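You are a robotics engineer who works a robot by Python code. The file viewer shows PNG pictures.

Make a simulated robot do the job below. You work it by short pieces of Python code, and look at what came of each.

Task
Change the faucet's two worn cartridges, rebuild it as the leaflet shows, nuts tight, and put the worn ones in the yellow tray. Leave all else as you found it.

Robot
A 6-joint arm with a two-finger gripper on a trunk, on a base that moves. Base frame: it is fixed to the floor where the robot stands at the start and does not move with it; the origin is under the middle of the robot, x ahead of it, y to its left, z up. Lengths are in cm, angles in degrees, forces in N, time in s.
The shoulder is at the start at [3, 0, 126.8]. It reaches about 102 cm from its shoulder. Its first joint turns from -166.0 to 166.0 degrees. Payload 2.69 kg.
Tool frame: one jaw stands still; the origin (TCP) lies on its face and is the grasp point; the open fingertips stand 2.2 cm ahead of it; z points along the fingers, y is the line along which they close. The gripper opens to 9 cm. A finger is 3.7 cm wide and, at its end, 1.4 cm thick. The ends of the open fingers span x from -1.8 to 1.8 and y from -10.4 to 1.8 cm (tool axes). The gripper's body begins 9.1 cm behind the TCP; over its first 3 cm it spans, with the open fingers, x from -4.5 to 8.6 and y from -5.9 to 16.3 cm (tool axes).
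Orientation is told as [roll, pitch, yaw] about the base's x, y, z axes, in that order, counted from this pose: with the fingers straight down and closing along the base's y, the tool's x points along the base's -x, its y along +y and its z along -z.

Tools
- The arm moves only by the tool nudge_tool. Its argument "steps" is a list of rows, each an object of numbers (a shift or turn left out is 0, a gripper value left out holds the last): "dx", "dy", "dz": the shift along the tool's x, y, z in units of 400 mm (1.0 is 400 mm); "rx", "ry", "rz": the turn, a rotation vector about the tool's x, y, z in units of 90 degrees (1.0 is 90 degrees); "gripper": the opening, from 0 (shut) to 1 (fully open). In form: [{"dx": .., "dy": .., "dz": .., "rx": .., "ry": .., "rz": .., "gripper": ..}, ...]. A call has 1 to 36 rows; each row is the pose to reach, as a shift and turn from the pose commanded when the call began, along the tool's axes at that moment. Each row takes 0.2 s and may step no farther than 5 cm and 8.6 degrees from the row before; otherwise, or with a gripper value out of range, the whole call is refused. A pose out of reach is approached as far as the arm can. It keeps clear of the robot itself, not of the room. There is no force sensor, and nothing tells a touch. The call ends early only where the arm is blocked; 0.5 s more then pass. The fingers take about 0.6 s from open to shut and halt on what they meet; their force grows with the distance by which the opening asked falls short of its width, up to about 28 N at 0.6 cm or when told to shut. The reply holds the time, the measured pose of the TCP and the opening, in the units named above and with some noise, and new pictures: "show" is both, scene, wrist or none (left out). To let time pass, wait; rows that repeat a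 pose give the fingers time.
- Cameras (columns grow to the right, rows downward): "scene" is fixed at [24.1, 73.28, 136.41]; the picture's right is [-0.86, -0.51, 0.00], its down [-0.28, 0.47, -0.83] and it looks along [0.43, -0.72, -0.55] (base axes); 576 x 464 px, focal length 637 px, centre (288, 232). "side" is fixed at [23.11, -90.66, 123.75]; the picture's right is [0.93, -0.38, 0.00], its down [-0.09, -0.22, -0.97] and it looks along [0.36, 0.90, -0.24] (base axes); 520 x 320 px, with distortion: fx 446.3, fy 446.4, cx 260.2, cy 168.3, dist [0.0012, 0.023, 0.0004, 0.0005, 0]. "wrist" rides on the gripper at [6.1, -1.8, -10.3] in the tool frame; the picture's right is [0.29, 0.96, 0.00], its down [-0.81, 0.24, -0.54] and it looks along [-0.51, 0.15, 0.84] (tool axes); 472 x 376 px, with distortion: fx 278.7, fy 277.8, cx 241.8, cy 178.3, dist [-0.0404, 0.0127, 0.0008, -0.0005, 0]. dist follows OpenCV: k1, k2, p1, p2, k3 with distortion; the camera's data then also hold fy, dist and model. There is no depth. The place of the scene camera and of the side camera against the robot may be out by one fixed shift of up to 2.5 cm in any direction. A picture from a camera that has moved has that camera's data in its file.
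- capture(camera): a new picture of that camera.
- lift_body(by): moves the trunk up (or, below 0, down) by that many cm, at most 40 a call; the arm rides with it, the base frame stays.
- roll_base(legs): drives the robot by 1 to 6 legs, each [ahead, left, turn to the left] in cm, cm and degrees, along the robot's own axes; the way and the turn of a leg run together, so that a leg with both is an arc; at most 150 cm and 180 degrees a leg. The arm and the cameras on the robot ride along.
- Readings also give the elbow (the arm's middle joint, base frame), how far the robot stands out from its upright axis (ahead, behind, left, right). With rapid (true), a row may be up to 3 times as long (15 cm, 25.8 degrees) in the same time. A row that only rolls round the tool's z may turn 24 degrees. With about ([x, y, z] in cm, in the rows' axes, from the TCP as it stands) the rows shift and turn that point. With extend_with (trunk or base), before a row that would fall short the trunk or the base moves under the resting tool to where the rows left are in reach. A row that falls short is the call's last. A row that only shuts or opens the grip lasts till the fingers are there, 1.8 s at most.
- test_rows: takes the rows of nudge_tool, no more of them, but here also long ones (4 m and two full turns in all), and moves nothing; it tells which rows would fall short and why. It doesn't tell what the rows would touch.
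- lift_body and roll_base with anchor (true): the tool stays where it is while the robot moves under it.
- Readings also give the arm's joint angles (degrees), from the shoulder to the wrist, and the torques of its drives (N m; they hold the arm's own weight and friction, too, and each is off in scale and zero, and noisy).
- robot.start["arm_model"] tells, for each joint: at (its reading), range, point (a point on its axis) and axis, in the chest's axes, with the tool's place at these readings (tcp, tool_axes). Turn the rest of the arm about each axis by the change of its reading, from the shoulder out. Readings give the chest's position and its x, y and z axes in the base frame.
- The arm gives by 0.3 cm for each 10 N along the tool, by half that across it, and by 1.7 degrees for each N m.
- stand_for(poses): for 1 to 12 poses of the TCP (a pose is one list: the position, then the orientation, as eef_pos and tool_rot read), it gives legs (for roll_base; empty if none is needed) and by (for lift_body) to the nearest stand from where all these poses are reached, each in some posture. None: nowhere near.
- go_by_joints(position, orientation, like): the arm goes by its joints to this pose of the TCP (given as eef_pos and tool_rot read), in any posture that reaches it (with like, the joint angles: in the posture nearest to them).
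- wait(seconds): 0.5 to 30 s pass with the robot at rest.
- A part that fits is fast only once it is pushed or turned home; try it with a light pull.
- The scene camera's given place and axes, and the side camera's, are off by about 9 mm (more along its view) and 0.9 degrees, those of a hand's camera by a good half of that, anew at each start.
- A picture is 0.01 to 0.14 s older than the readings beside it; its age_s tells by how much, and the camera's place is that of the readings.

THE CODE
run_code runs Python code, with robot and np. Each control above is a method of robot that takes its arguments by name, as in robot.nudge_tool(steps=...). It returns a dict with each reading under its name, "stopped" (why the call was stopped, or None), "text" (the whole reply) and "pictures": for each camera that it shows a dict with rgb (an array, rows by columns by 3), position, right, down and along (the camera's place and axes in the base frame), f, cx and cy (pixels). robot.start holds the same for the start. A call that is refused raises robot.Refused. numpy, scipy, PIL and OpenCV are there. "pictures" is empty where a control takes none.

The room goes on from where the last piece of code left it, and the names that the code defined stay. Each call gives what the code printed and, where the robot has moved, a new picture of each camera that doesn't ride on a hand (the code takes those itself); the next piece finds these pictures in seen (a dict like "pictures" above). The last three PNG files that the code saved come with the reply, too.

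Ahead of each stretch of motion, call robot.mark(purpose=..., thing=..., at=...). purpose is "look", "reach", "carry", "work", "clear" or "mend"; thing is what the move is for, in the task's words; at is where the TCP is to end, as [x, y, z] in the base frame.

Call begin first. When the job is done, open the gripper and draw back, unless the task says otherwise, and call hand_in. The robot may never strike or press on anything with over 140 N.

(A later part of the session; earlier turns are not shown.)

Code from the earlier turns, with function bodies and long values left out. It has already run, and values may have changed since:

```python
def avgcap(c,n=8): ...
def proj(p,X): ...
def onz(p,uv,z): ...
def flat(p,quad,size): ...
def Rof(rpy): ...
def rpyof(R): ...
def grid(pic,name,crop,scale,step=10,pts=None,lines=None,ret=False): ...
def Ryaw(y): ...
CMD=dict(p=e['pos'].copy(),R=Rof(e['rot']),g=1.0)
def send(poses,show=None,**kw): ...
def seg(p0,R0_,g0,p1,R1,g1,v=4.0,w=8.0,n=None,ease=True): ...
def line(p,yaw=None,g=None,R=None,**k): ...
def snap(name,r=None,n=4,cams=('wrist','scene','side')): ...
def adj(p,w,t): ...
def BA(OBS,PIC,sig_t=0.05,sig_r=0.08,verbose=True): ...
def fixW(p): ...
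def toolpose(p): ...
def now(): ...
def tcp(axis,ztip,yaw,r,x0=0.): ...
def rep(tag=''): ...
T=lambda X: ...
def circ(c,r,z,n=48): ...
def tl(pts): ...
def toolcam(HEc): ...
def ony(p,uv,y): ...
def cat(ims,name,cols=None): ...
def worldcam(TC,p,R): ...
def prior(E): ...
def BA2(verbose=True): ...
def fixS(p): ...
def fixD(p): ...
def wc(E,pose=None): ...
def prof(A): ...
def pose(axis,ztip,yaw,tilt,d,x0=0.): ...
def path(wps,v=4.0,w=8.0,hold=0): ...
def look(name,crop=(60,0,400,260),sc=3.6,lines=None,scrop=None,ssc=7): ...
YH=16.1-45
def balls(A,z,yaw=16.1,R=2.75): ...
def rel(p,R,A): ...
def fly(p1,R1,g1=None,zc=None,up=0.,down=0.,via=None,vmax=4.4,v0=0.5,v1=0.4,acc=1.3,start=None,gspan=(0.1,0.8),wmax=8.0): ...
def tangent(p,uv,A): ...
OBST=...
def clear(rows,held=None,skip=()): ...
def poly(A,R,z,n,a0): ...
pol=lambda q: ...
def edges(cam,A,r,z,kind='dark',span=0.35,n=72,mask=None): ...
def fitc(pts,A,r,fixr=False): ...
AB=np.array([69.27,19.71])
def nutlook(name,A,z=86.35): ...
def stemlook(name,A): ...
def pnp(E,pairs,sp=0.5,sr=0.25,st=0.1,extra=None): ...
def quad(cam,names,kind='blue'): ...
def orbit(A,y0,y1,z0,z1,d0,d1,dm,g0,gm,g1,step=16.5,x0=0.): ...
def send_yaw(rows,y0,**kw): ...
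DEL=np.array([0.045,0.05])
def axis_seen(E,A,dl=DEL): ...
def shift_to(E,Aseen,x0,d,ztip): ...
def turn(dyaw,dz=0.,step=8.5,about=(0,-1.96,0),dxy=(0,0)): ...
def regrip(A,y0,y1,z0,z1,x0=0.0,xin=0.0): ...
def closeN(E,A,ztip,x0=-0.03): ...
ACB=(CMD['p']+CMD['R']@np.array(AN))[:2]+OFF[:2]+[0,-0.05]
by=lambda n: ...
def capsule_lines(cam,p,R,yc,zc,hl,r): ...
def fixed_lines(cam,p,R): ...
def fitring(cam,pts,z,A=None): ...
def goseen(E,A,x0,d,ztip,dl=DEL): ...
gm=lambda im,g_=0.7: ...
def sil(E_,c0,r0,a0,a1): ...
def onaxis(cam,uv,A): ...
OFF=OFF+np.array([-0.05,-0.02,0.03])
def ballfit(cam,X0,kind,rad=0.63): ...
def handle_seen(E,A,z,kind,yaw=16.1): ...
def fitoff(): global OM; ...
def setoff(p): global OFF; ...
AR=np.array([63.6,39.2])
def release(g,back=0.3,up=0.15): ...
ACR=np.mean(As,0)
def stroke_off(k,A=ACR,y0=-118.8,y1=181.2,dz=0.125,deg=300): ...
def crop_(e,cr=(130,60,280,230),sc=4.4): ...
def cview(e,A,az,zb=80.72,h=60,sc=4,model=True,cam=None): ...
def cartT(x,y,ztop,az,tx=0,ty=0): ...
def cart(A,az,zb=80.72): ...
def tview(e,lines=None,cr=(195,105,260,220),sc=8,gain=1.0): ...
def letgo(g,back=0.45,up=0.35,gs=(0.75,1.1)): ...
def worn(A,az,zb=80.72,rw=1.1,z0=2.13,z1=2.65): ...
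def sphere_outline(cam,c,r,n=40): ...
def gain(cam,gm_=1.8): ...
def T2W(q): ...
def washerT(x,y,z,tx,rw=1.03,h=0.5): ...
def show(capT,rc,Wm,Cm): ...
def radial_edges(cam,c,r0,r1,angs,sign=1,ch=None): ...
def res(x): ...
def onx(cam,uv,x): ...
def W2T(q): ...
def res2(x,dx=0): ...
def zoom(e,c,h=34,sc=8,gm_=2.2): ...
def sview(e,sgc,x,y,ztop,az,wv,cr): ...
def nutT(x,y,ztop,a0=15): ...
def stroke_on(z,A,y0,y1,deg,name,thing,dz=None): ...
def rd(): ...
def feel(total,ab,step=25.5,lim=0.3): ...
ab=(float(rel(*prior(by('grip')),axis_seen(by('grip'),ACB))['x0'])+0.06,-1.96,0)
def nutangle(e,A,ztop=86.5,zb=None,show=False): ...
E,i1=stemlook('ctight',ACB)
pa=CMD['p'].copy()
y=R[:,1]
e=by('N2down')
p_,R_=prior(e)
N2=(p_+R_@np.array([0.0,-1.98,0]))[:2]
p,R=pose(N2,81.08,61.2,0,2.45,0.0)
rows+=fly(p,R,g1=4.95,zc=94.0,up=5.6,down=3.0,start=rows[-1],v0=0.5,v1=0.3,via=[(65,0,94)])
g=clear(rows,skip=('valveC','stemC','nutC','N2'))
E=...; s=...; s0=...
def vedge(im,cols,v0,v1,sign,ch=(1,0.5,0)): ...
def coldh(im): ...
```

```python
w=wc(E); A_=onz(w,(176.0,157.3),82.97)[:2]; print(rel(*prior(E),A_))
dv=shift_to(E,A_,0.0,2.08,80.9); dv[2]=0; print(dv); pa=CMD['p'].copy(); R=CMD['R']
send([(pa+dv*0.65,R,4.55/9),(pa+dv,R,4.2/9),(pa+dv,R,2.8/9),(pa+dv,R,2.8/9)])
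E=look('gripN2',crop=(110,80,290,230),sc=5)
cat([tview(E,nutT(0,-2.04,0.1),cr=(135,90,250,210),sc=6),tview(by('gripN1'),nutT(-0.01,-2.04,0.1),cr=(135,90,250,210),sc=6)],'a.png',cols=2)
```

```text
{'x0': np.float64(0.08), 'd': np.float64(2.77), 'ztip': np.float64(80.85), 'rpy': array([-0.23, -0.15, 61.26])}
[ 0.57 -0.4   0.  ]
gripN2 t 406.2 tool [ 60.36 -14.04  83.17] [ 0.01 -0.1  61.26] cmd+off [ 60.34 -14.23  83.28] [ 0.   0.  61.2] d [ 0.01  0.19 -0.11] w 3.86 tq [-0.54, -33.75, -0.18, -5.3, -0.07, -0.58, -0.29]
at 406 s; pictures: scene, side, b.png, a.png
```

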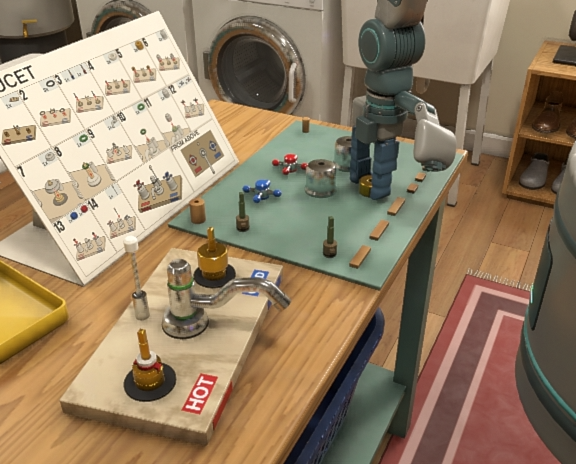

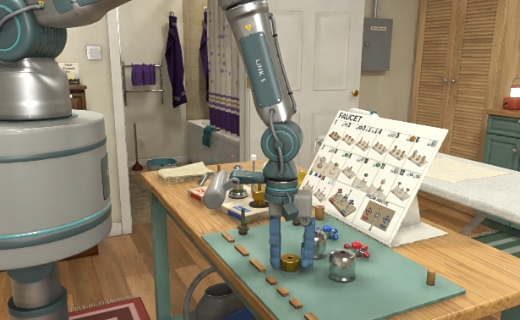

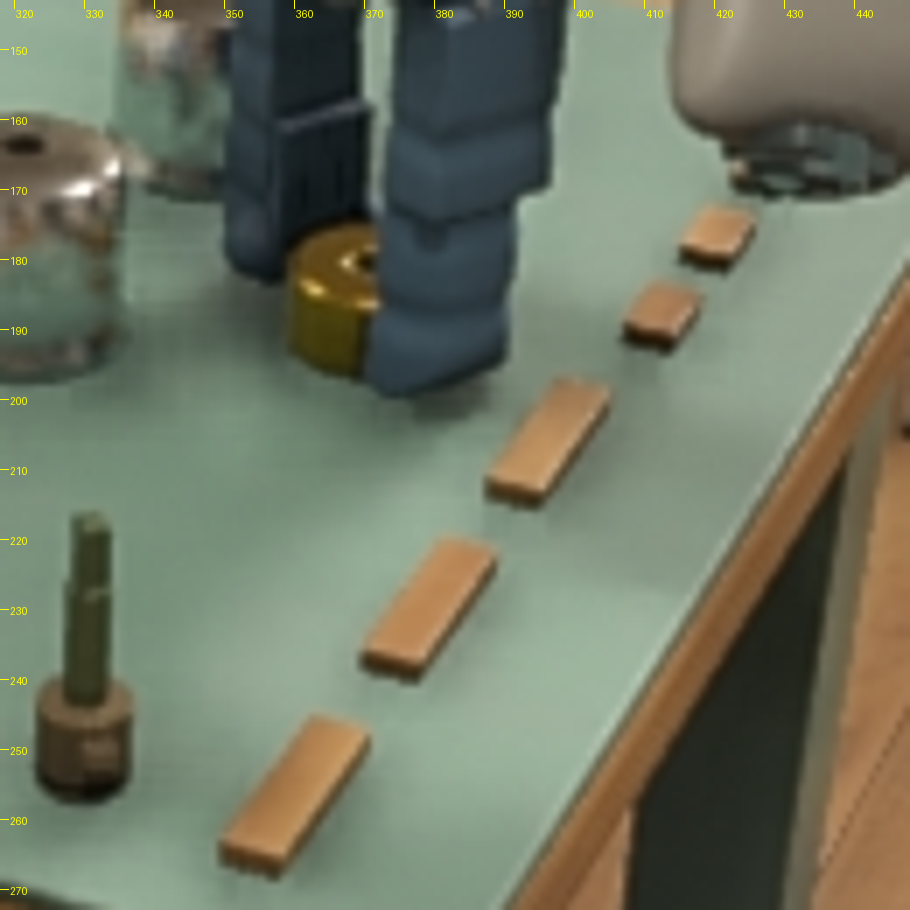

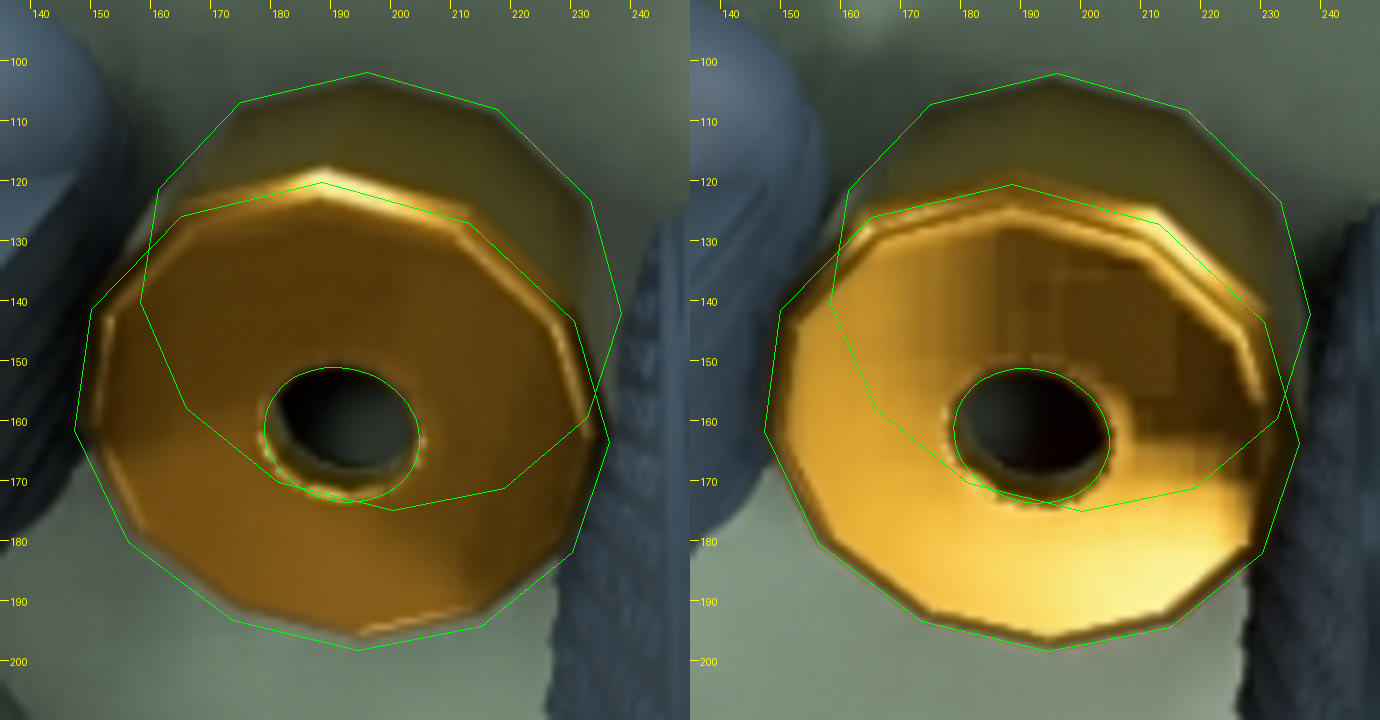

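```python
OBST.pop('N2')
setoff(ACR); p,R=pose(ACR,88.9,192.5,0,2.0,-0.02)
rows=fly(p,R,zc=97.0,up=2.0,down=2.2,v0=0.5,v1=0.3)
g=clear(rows,held=((0,-2.0,2.5),2.1),skip=('valveR','stemR'))
for r_ in rows[-7:]: print(np.round(r_[0]+OFF,2),rpyof(r_[1])[2].round(1))
if g>0.9:
    robot.mark(purpose='carry',thing='hot nut',at=list(map(float,pose(ACR,85.1,192.5,0,2.0,0)[0])))
    send(rows)
    E=look('aboveN2',crop=(130,40,290,220),sc=5); A_=axis_seen(E,ACR); print(rel(*prior(E),A_),E['q'])
    w=wc(E); grid(w,'a.png',(130,40,290,220),5.5,10,lines=[proj(w,l) for l in worn(A_,16.5,83.5,rw=1.04)+[circ(A_-DEL,2.92,82.4)]])
```

```text
rows 24 gaps {'col': 2.3, 'sp2': 3.0, 'B1': 1.9}
[63.57 29.64 96.97] 177.0
[63.86 33.61 96.51] -175.6
[64.08 36.56 95.11] -170.3
[64.14 37.31 93.13] -167.5
[64.14 37.31 92.16] -167.5
[64.14 37.31 91.48] -167.5
[64.14 37.31 91.1 ] -167.5
aboveN2 t 412.0 tool [64.07 37.27 91.1 ] [   0.29    0.06 -167.48] cmd+off [64.14 37.31 91.1 ] [   0.     0.  -167.5] d [-0.06 -0.03 -0.  ] w 3.92 tq [-0.35, -34.49, -0.51, -5.57, -0.19, -0.27, -0.2]
{'x0': np.float64(0.11), 'd': np.float64(2.08), 'ztip': np.float64(88.9), 'rpy': array([   0.29,    0.06, -167.48])} [-25.6, 53.7, 0.0, 103.5, -0.5, 22.6, -166.4]
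at 412 s; pictures: scene, side, b.png, a.png
```

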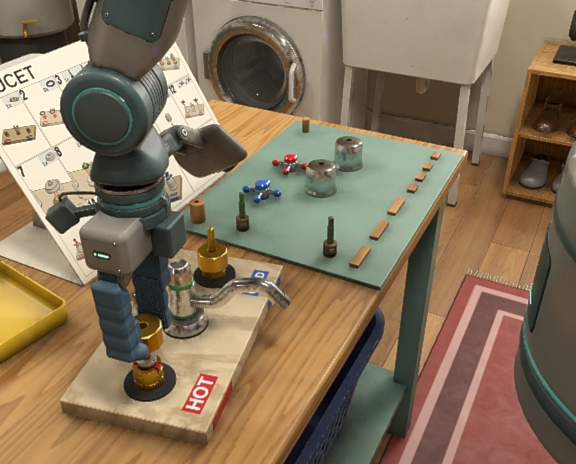

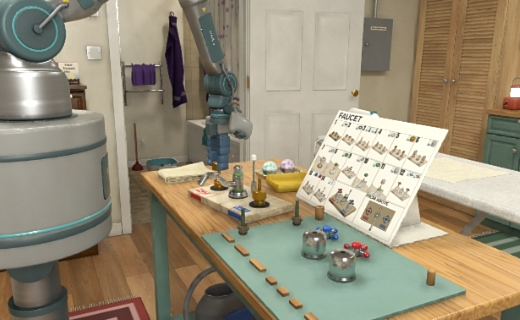

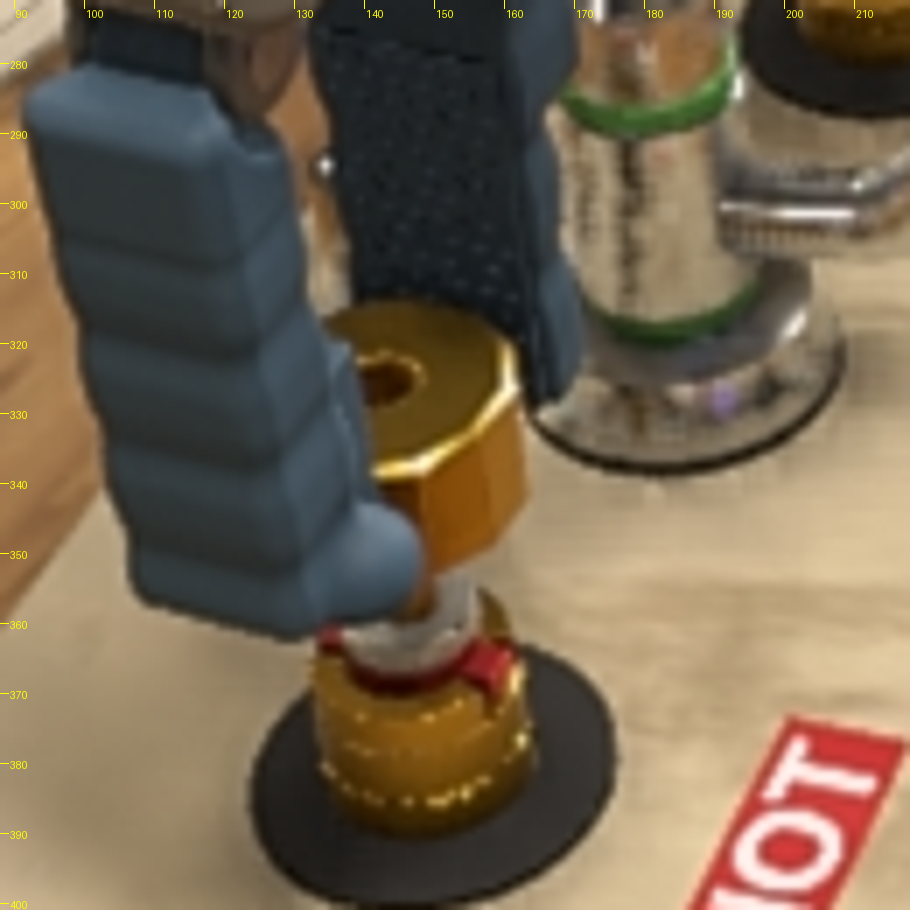

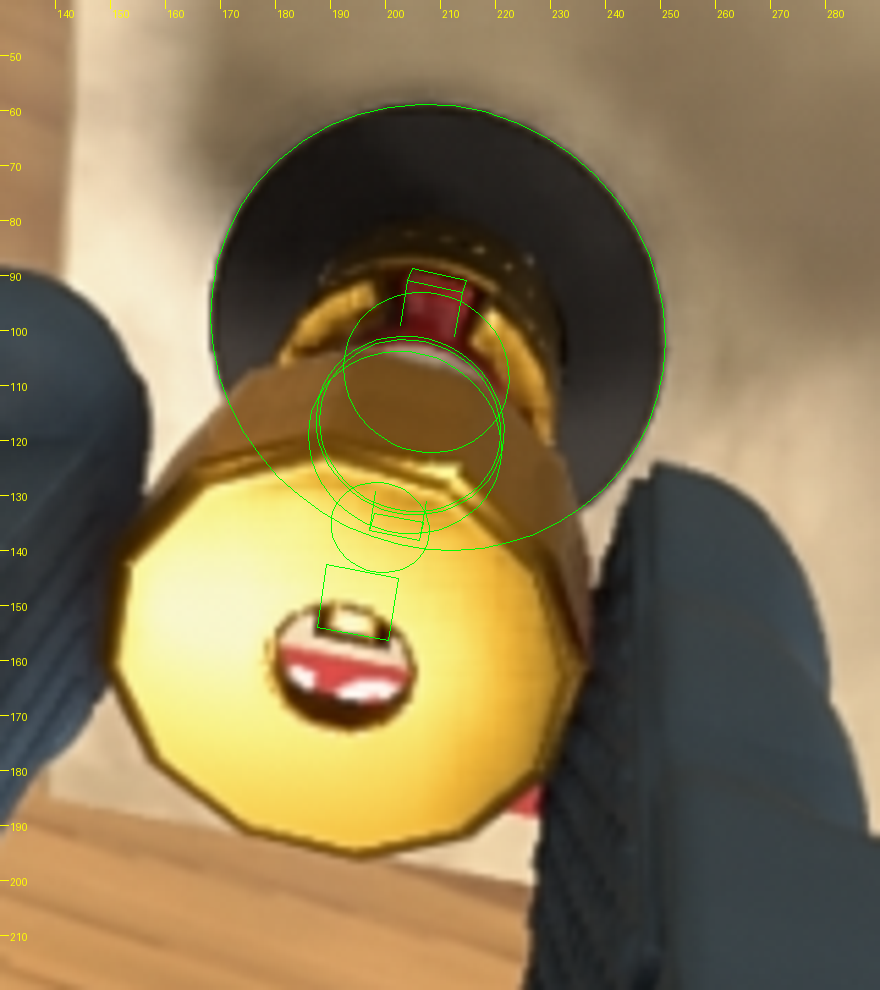

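```python
dv=shift_to(E,A_,0.04,2.06,88.9); dv[2]=0; print(dv)
pa=CMD['p'].copy(); R=CMD['R']
send([(pa+dv+[0,0,-z],R,CMD['g']) for z in (0.15,0.4,0.75,1.25,1.85,2.4,2.85,3.1)])
E,im=stemlook('lowN2',ACR); A_=axis_seen(E,ACR); print(rel(*prior(E),A_))
cat([im,crop_(by('r1470'))],'a.png')
```

```text
[0.06 0.03 0.  ]
lowN2 t 414.0 {'x0': np.float64(-0.06), 'd': np.float64(2.1), 'ztip': np.float64(85.74), 'rpy': array([   0.29,    0.03, -167.44])} cmd yaw -167.5 cmd ztip 85.8 d [-0.01 -0.12 -0.06] w 3.92 tq [0.18, -34.93, -0.27, -5.33, -0.12, -0.37, -0.24] j7 -166.4
{'x0': np.float64(0.02), 'd': np.float64(2.25), 'ztip': np.float64(85.74), 'rpy': array([   0.29,    0.03, -167.44])}
at 414 s; pictures: scene, side, a.png
```

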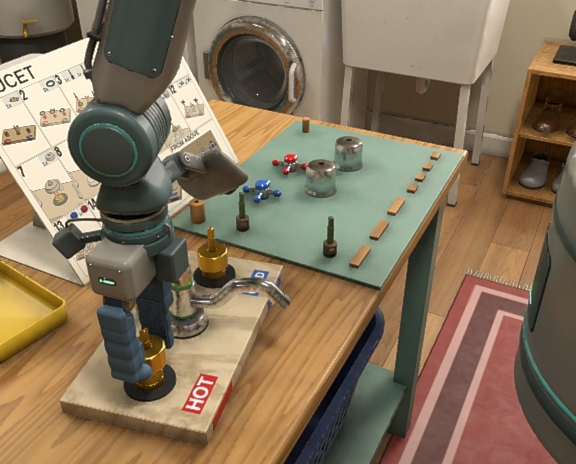

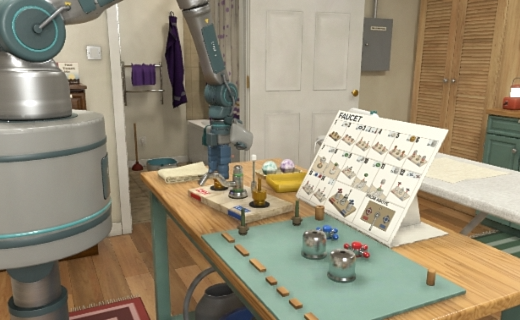

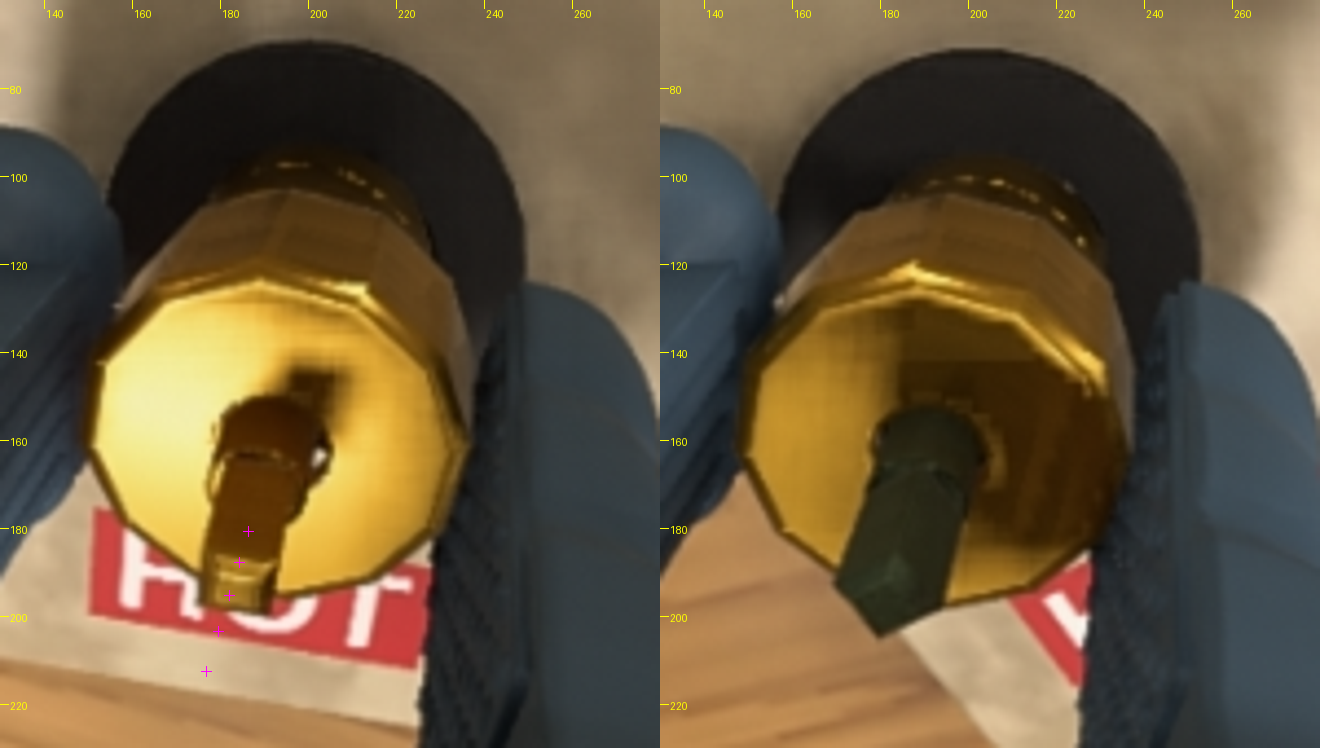

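```python
dv=shift_to(E,A_,0.0,2.1,85.74); dv[2]=0; print(dv)
pa=CMD['p'].copy(); R=CMD['R']
send([(pa+dv+[0,0,-z],R,CMD['g']) for z in (0.1,0.3,0.55,0.8)])
E,im=stemlook('seatN2',ACR); A_=axis_seen(E,ACR); print(rel(*prior(E),A_))
cat([im,crop_(by('r1200'))],'a.png')
```

```text
[-0.01  0.15  0.  ]
seatN2 t 415.2 {'x0': np.float64(-0.17), 'd': np.float64(1.94), 'ztip': np.float64(85.31), 'rpy': array([   0.33,   -0.05, -167.41])} cmd yaw -167.5 cmd ztip 85.0 d [ 0.08 -0.08  0.31] w 3.91 tq [-2.11, -28.76, -0.57, -5.57, 0.25, -0.74, -0.21] j7 -166.2
{'x0': np.float64(-0.07), 'd': np.float64(2.03), 'ztip': np.float64(85.31), 'rpy': array([   0.33,   -0.05, -167.41])}
at 415 s; pictures: scene, side, a.png
```

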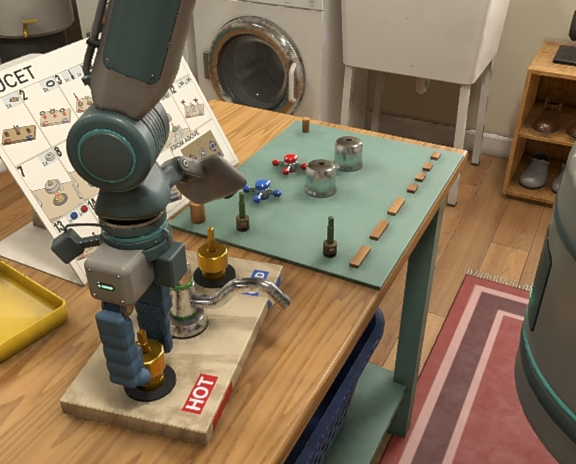

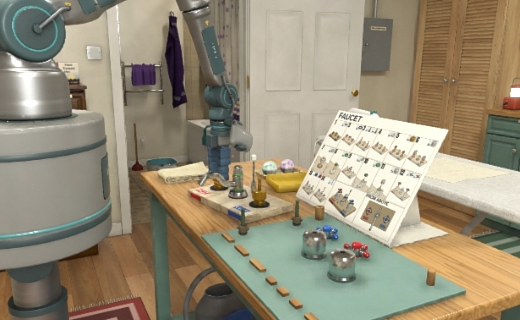

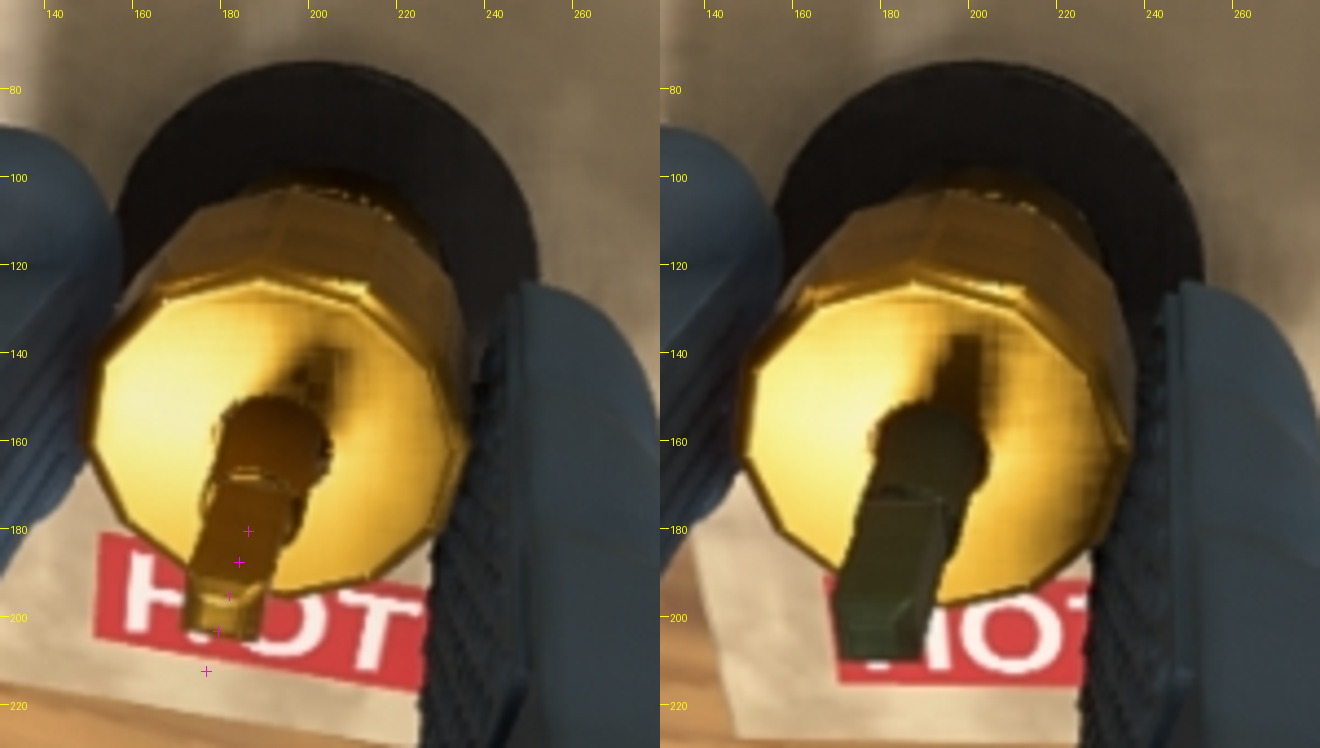

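```python
robot.mark(purpose='work',thing='hot nut',at=list(map(float,pose(ACR,85.05,-137.5,0,2.0,0)[0])))
turn(-330,dz=-0.08,about=(0.02,-1.96,0))
E,im=stemlook('h330',ACR); A_=axis_seen(E,ACR); print(rel(*prior(E),A_), nutangle(E,ACR,87.0))
cat([crop_(by('seatN2')),im],'a.png',cols=2)
```

```text
h330 t 423.8 {'x0': np.float64(-0.14), 'd': np.float64(1.87), 'ztip': np.float64(85.17), 'rpy': array([  -0.12,    0.15, -137.57])} cmd yaw -137.5 cmd ztip 84.92 d [-0.04  0.01  0.25] w 3.92 tq [0.17, -33.32, 0.06, -4.84, -0.22, -0.24, -0.31] j7 162.8
{'x0': np.float64(-0.08), 'd': np.float64(2.03), 'ztip': np.float64(85.17), 'rpy': array([  -0.12,    0.15, -137.57])} (np.float64(14.1), 0.025, 0.018, np.float64(-137.6))
at 424 s; pictures: scene, side, a.png
```

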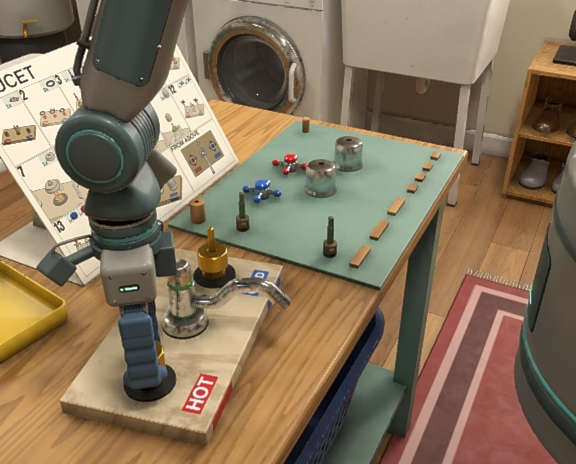

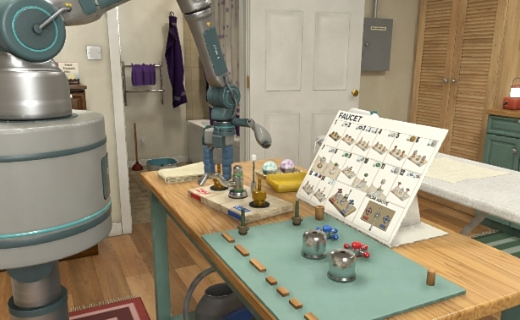

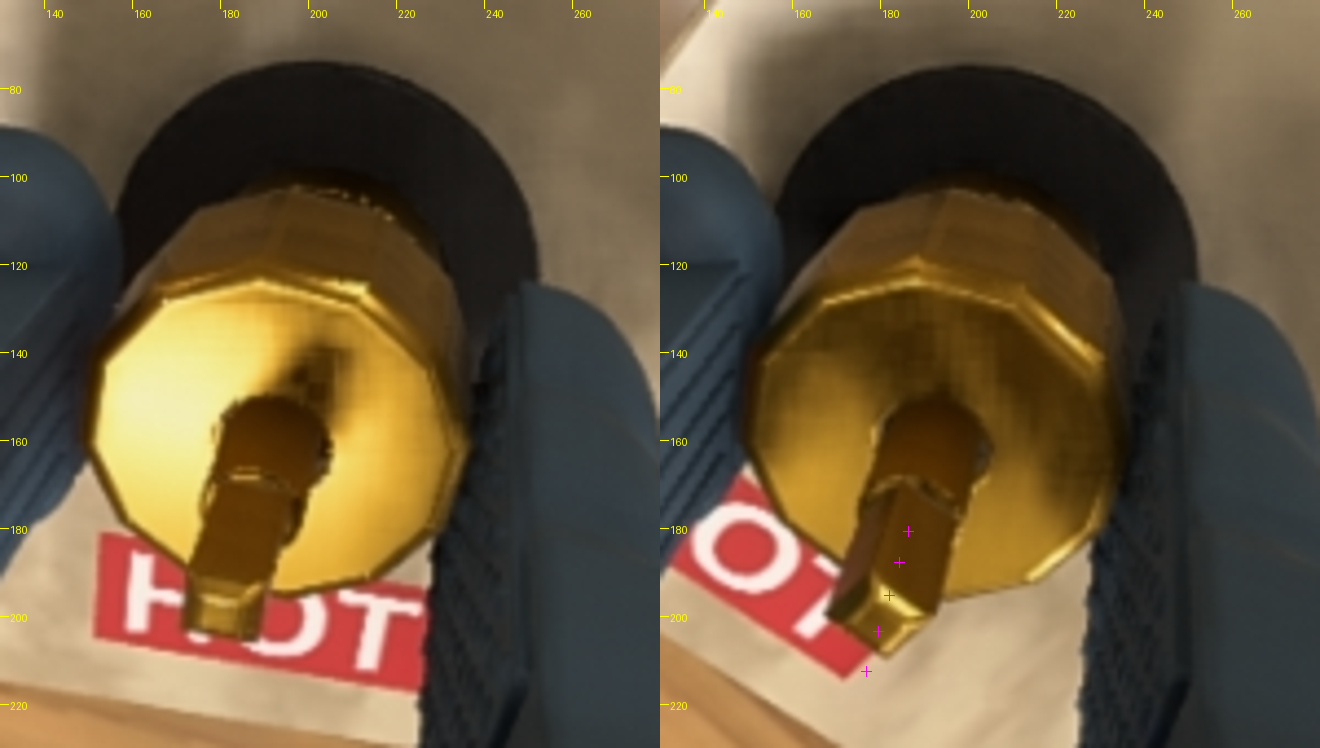

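```python
ims=[]
for z,nm in ((84.92,'h660'),(84.77,'h990'),(84.63,'h1320')):
    E,i0,i1=stroke_on(z,ACR,192.5,-137.5,330,nm,'hot nut'); ims.append(i1); print(nutangle(E,ACR,z+1.9))
cat([crop_(by('h330'))]+ims,'a.png',cols=2)
```

```text
seen {'x0': np.float64(0.05), 'd': np.float64(2.45), 'ztip': np.float64(84.96), 'rpy': array([  -0.05,   -0.11, -167.23])} [-0.01  0.41 -0.02]
grip t 431.0 {'x0': np.float64(-0.15), 'd': np.float64(1.94), 'ztip': np.float64(84.93), 'rpy': array([   0.02,    0.19, -167.26])} cmd yaw -167.5 cmd ztip 84.9 d [ 0.09 -0.07  0.03] w 3.91 tq [-0.43, -33.25, -0.38, -5.14, -0.04, -0.35, -0.14] j7 -167.1
{'x0': np.float64(-0.0), 'd': np.float64(2.03), 'ztip': np.float64(84.93), 'rpy': array([   0.02,    0.19, -167.26])}
h660 t 439.6 {'x0': np.float64(-0.13), 'd': np.float64(1.92), 'ztip': np.float64(84.87), 'rpy': array([  -0.1 ,    0.13, -137.44])} cmd yaw -137.5 cmd ztip 84.76 d [-0.    0.01  0.11] w 3.88 tq [-0.51, -32.0, -0.14, -5.5, -0.17, -0.6, -0.16] j7 162.7
{'x0': np.float64(-0.03), 'd': np.float64(2.02), 'ztip': np.float64(84.87), 'rpy': array([  -0.1 ,    0.13, -137.44])}
(np.float64(14.2), 0.025, 0.01, np.float64(-137.4))
seen {'x0': np.float64(0.04), 'd': np.float64(2.39), 'ztip': np.float64(84.66), 'rpy': array([   0.34,   -0.  , -167.18])} [-0.01  0.35  0.05]
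grip t 446.9 {'x0': np.float64(0.08), 'd': np.float64(1.88), 'ztip': np.float64(84.74), 'rpy': array([  -0.06,   -0.01, -167.43])} cmd yaw -167.5 cmd ztip 84.82 d [-0.14 -0.   -0.08] w 3.91 tq [-0.88, -35.12, -0.4, -5.45, -0.21, -0.29, -0.17] j7 -166.8
{'x0': np.float64(0.1), 'd': np.float64(2.05), 'ztip': np.float64(84.74), 'rpy': array([  -0.06,   -0.01, -167.43])}
h990 t 455.4 {'x0': np.float64(0.03), 'd': np.float64(1.88), 'ztip': np.float64(84.63), 'rpy': array([  -0.08,   -0.26, -137.65])} cmd yaw -137.5 cmd ztip 84.69 d [-0.17  0.05 -0.06] w 3.93 tq [0.61, -36.95, -0.34, -8.4, -0.39, -1.15, -0.2] j7 163.0
{'x0': np.float64(0.1), 'd': np.float64(2.02), 'ztip': np.float64(84.63), 'rpy': array([  -0.08,   -0.26, -137.65])}
(np.float64(14.0), 0.03, 0.01, np.float64(-137.6))
seen {'x0': np.float64(0.01), 'd': np.float64(2.47), 'ztip': np.float64(84.66), 'rpy': array([   0.4 ,   -0.1 , -167.27])} [-0.05  0.42 -0.02]
grip t 462.7 {'x0': np.float64(-0.19), 'd': np.float64(1.91), 'ztip': np.float64(84.57), 'rpy': array([   0.07,   -0.02, -167.42])} cmd yaw -167.5 cmd ztip 84.62 d [ 0.17 -0.04 -0.05] w 3.92 tq [-0.66, -35.25, -0.43, -5.73, 0.13, -0.35, -0.36] j7 -166.9
{'x0': np.float64(-0.06), 'd': np.float64(2.04), 'ztip': np.float64(84.57), 'rpy': array([   0.07,   -0.02, -167.42])}
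h1320 t 471.2 {'x0': np.float64(-0.13), 'd': np.float64(1.91), 'ztip': np.float64(84.45), 'rpy': array([  -0.05,   -0.06, -137.43])} cmd yaw -137.5 cmd ztip 84.48 d [ 0.05 -0.01 -0.03] w 3.89 tq [-2.35, -33.45, -0.13, -6.0, 0.16, -0.87, -0.24] j7 162.8
{'x0': np.float64(-0.07), 'd': np.float64(2.02), 'ztip': np.float64(84.45), 'rpy': array([  -0.05,   -0.06, -137.43])}
(np.float64(14.1), 0.025, 0.009, np.float64(-137.4))
at 471 s; pictures: scene, side, a.png
```

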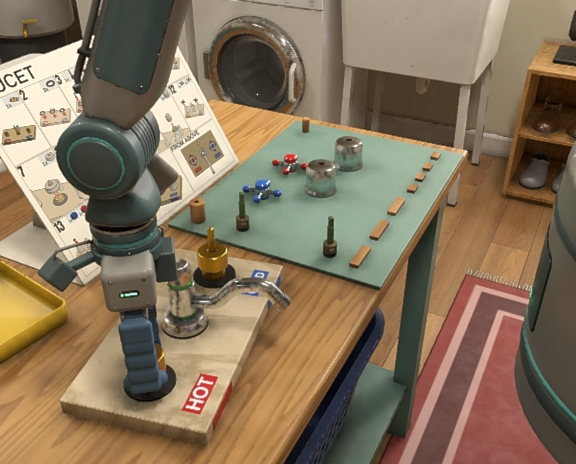

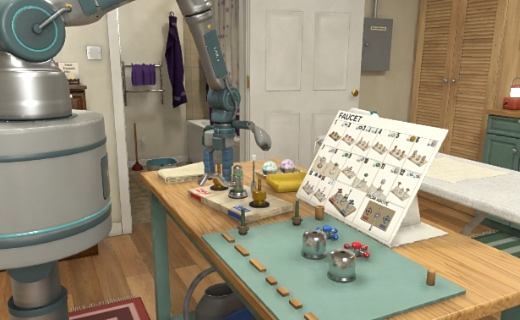

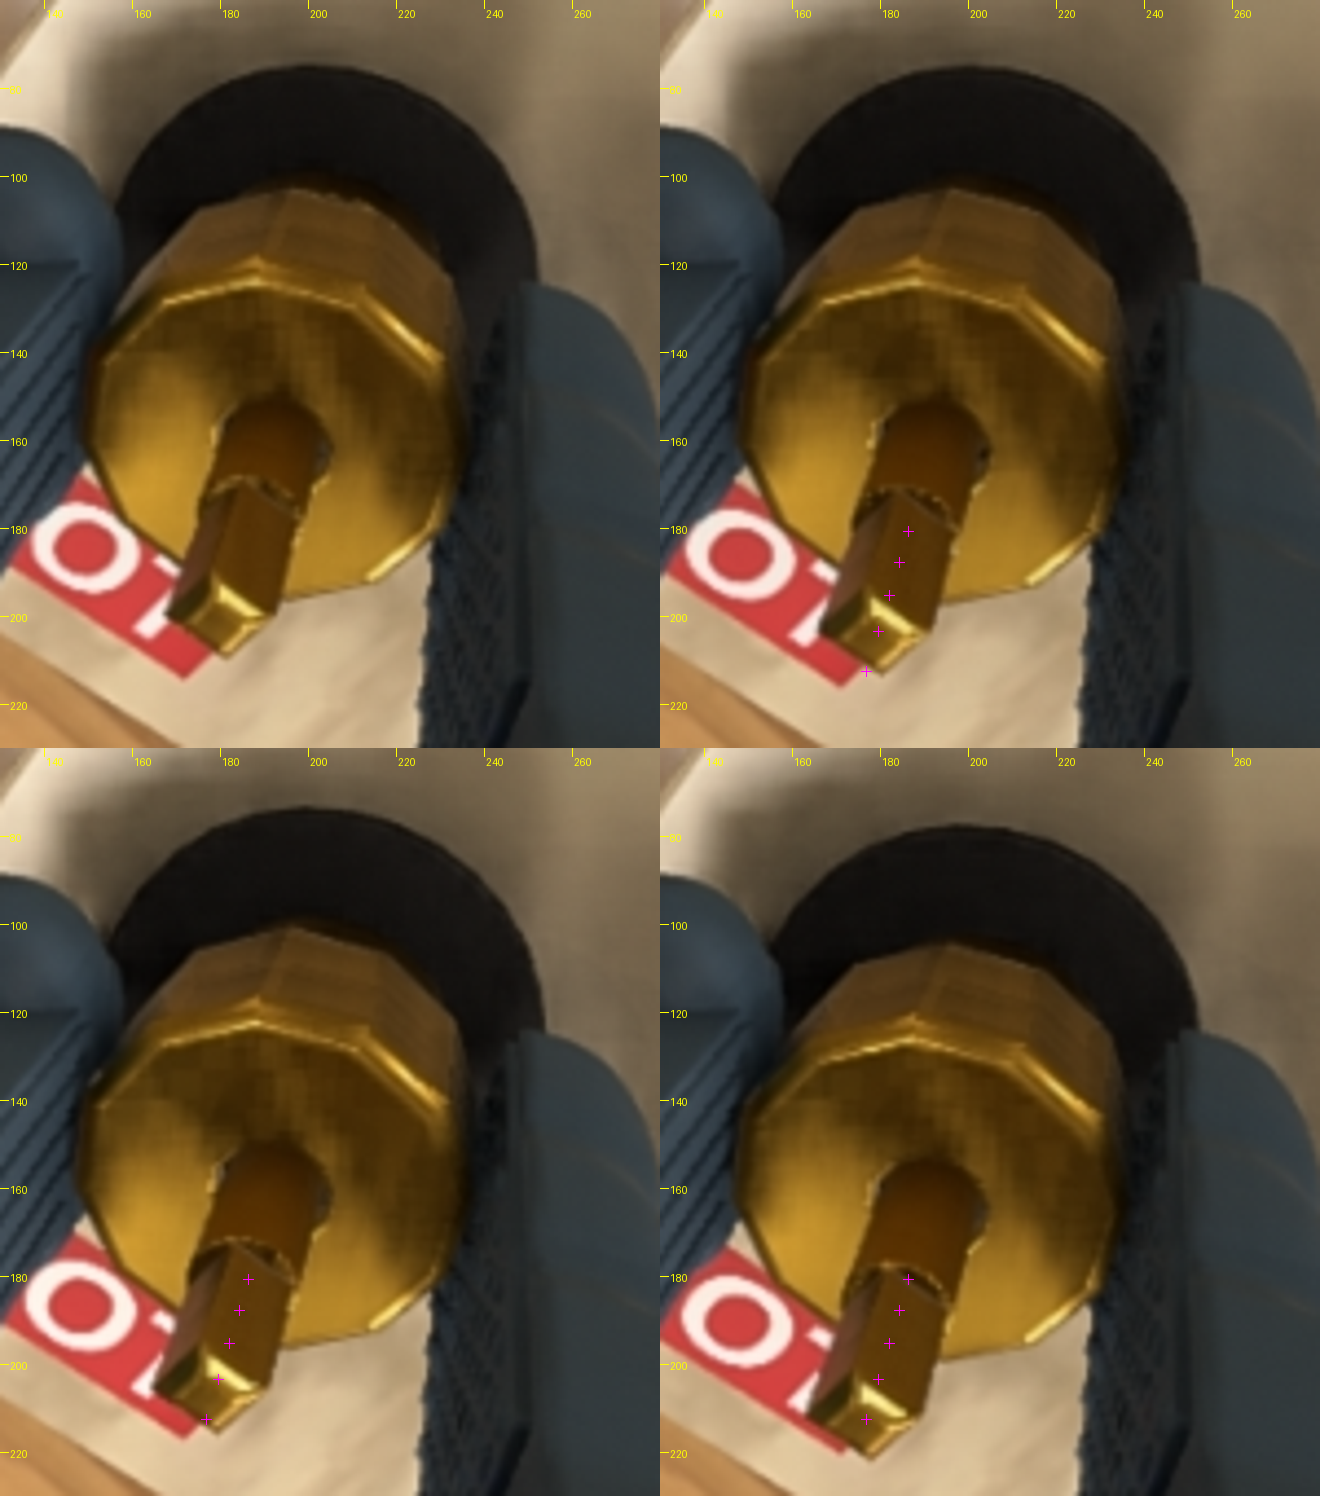

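```python
E,i0,i1=stroke_on(84.5,ACR,102.5,-137.5,107,'h1427','hot nut'); print(rd(),nutangle(E,ACR))
ab=(float(rel(*prior(by('grip')),axis_seen(by('grip'),ACR))['x0'])+0.06,-1.96,0); tot=1427
while tot<1545 and E['tq'][-1]<0.02 and E['width']<3.96:
    turn(-30,dz=-0.0125,about=ab,step=7.5); tot+=30
    E,i1=stemlook('h%d'%tot,ACR); print(tot,rd(),nutangle(E,ACR))
cat([crop_(by('preNR')),i1],'a.png',cols=2)
```

```text
seen {'x0': np.float64(-0.09), 'd': np.float64(2.41), 'ztip': np.float64(84.38), 'rpy': array([ -0.05,   0.25, 102.74])} [0.34 0.14 0.06]
grip t 477.6 {'x0': np.float64(-0.06), 'd': np.float64(1.95), 'ztip': np.float64(84.56), 'rpy': array([  0.13,   0.43, 102.6 ])} cmd yaw 102.5 cmd ztip 84.56 d [-0.03 -0.12 -0.  ] w 3.92 tq [-1.12, -33.5, -0.22, -6.79, 0.02, -0.93, -0.26] j7 -73.3
{'x0': np.float64(-0.11), 'd': np.float64(2.08), 'ztip': np.float64(84.56), 'rpy': array([  0.13,   0.43, 102.6 ])}
h1427 t 480.7 {'x0': np.float64(-0.1), 'd': np.float64(2.04), 'ztip': np.float64(84.56), 'rpy': array([-0.01,  0.22, -4.68])} cmd yaw -4.5 cmd ztip 84.52 d [-0.07 -0.04  0.05] w 3.92 tq [-1.65, -36.86, 0.31, -8.61, 0.17, -1.52, -0.3] j7 34.1
{'x0': np.float64(-0.18), 'd': np.float64(2.05), 'ztip': np.float64(84.56), 'rpy': array([-0.01,  0.22, -4.68])}
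{'cmd': np.float64(-4.5), 'yaw': -4.9, 'w': 3.92, 'tq': [-1.65, -36.86, 0.31, -8.61, 0.17, -1.52, -0.3]} (np.float64(-4.6), 0.023, 0.023, np.float64(-4.7))
h1457 t 481.8 {'x0': np.float64(-0.19), 'd': np.float64(1.98), 'ztip': np.float64(84.48), 'rpy': array([ -0.19,  -0.2 , -33.78])} cmd yaw -34.5 cmd ztip 84.5 d [-0.17 -0.01 -0.02] w 3.92 tq [0.02, -37.21, -0.5, -7.64, 0.21, -1.06, 0.07] j7 63.3
1457 {'cmd': np.float64(-34.5), 'yaw': -33.9, 'w': 3.92, 'tq': [0.02, -37.21, -0.5, -7.64, 0.21, -1.06, 0.07]} (np.float64(-1.4), 0.021, 0.009, np.float64(-33.8))
at 482 s; pictures: scene, side, a.png
```

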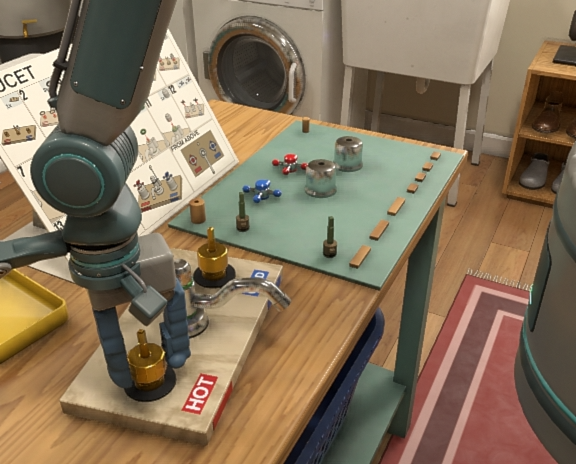

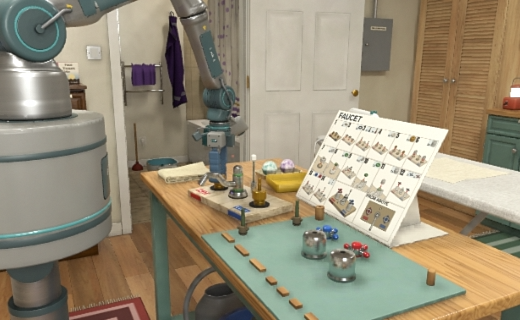

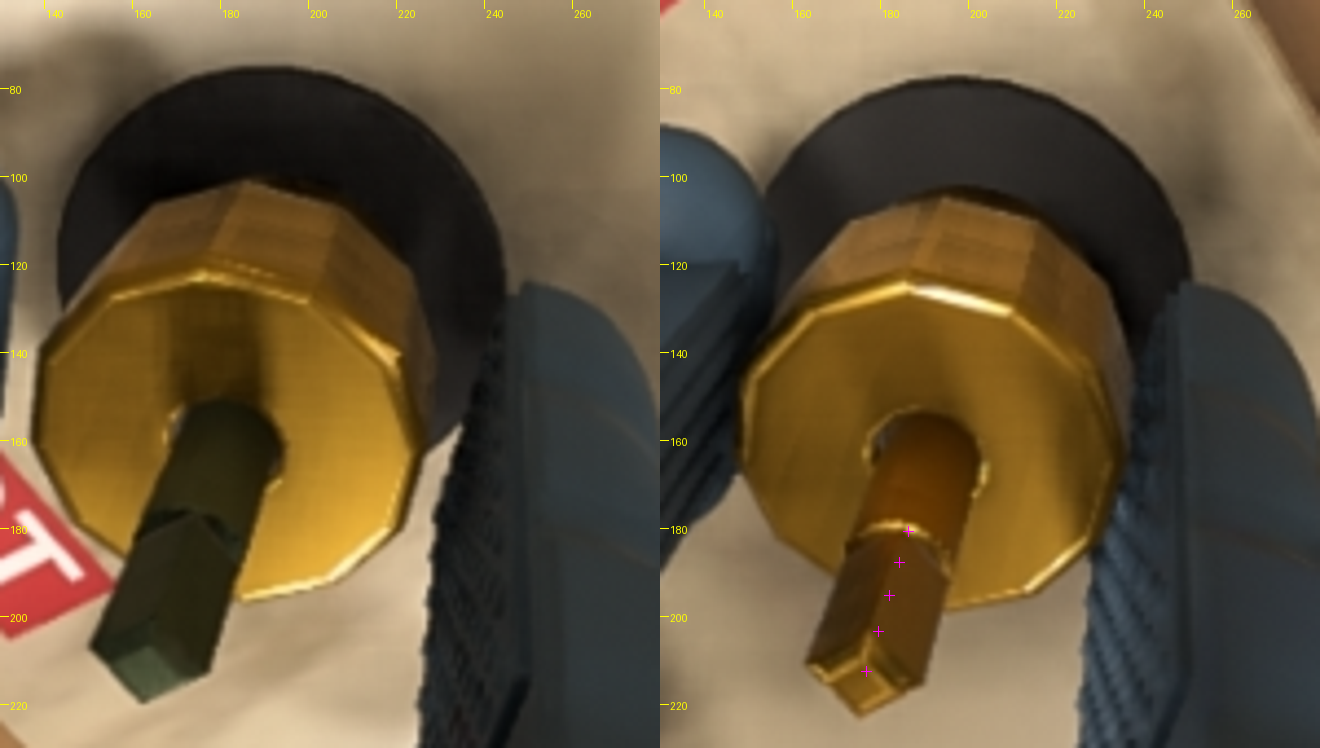

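```python
turn(-5,dz=0,about=ab,step=2.5)
E,i1=stemlook('htight',ACR); print(rd(),nutangle(E,ACR))
cat([crop_(by('h1457')),i1],'a.png',cols=2)
```

```text
htight t 482.5 {'x0': np.float64(-0.02), 'd': np.float64(2.05), 'ztip': np.float64(84.52), 'rpy': array([ -0.02,  -0.25, -38.56])} cmd yaw -39.5 cmd ztip 84.5 d [ 0.   -0.04  0.01] w 3.96 tq [0.11, -36.82, -0.44, -6.96, 0.16, -0.91, 0.08] j7 67.7
{'cmd': np.float64(-39.5), 'yaw': -38.6, 'w': 3.96, 'tq': [0.11, -36.82, -0.44, -6.96, 0.16, -0.91, 0.08]} (np.float64(-2.7), 0.028, 0.008, np.float64(-38.6))
at 482 s; pictures: scene, side, a.png
```

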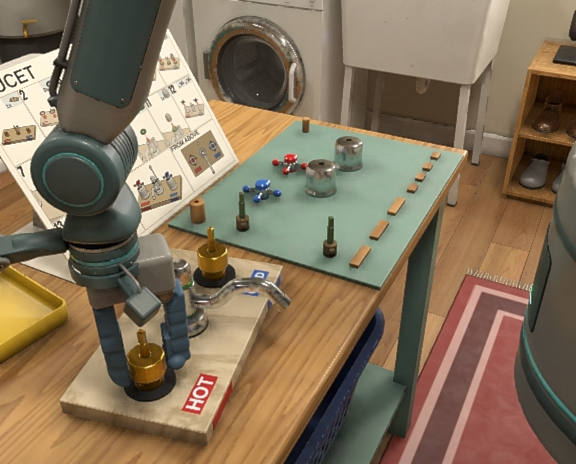

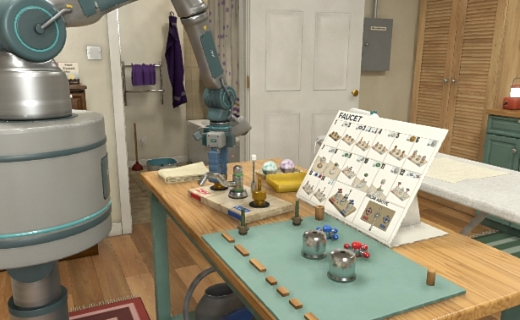

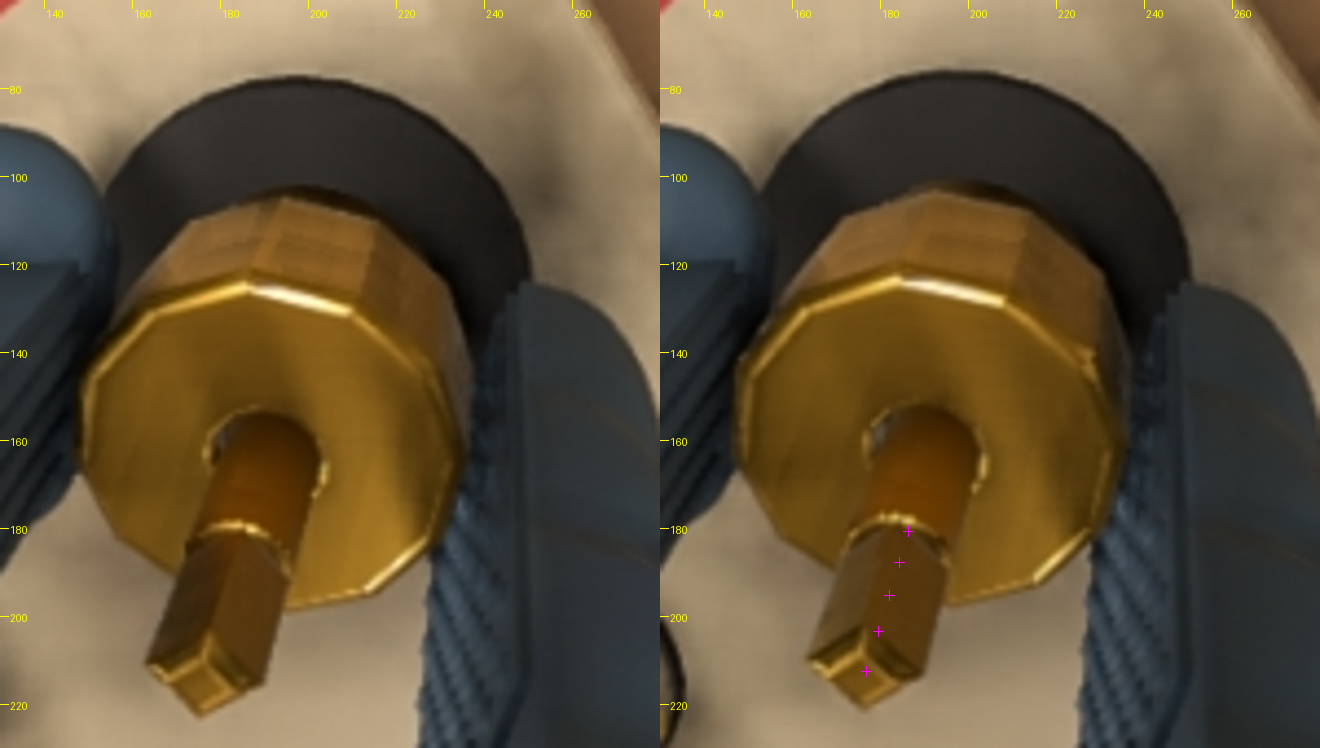

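```python
pa=CMD['p'].copy(); R=CMD['R']; y=R[:,1]
rows=[(pa,R,4.4/9),(pa+y*0.4+[0,0,0.15],R,4.9/9)]
OBST['nutR']=(ACR[0],ACR[1],2.1,86.5)
e=by('B2down'); p_,R_=prior(e); B2=(p_+R_@np.array([-0.11,-2.55,0]))[:2]; print(B2)
setoff(B2); p,R=pose(B2,83.15,YH,1,3.0,-0.05)
rows+=fly(p,R,g1=6.0,zc=97.0,up=5.6,down=3.4,start=rows[-1],v0=0.5,v1=0.3,via=[(65.5,25,97)])
g=clear(rows,skip=('valveR','stemR','nutR','B2'))
if g>0.9:
    robot.mark(purpose='clear',thing='hot nut',at=list(map(float,rows[6][0]+OFF)))
    send(rows[:2])
    robot.mark(purpose='reach',thing='hot bell',at=list(map(float,p)))
    send(rows[2:])
    E=look('preB2',crop=(90,50,290,230),sc=5,lines=[circ(B2,2.5,85.9),circ(B2,0.6,85.9),circ(B2,2.8,80.75)]); print(rel(*prior(E),B2),E['q'])
    s=fixS(avgcap('scene',24)); s0=fixS(by('B2down')['scene']); cr=(115,322,180,408)
    cat([grid(s0,None,cr,10,10,ret=True),grid(s,None,cr,10,10,ret=True)],'b.png',cols=2)
    def hoth(im): return [vedge(im,range(138,150),378,387,-1).mean(), vedge(im,range(138,150),397,405,1).mean(), vedge(im,range(132,144),360,369,1).mean(), vedge(im,range(149,158),339,348,-1).mean()]
    print('first',np.round(hoth(s0['rgb']),2),'now',np.round(hoth(s['rgb']),2),'px/cm',proj(s,[AR[0],AR[1],84])[0]-proj(s,[AR[0],AR[1],85])[0])
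```

```text
[ 69.93 -21.9 ]
rows 27 gaps {'B1': 2.7, 'H2': 2.1}
preB2 t 489.8 tool [ 71.19 -19.28  85.23] [  1.02  -0.03 -28.97] cmd+off [ 71.32 -19.28  85.35] [  1.    0.  -28.9] d [-0.13 -0.   -0.12] w 5.98 tq [-0.75, -39.85, -0.89, -7.58, -0.04, -0.45, -0.22]
{'x0': np.float64(-0.16), 'd': np.float64(2.94), 'ztip': np.float64(83.03), 'rpy': array([  1.02,  -0.03, -28.97])} [31.4, 70.0, 0.0, 74.4, 1.7, 35.4, -3.7]
first [383.21 401.56 365.73 343.6 ] now [383.26 401.74 365.82 343.64] px/cm [1.11 6.56]
at 490 s; pictures: scene, side, a.png, b.png
```

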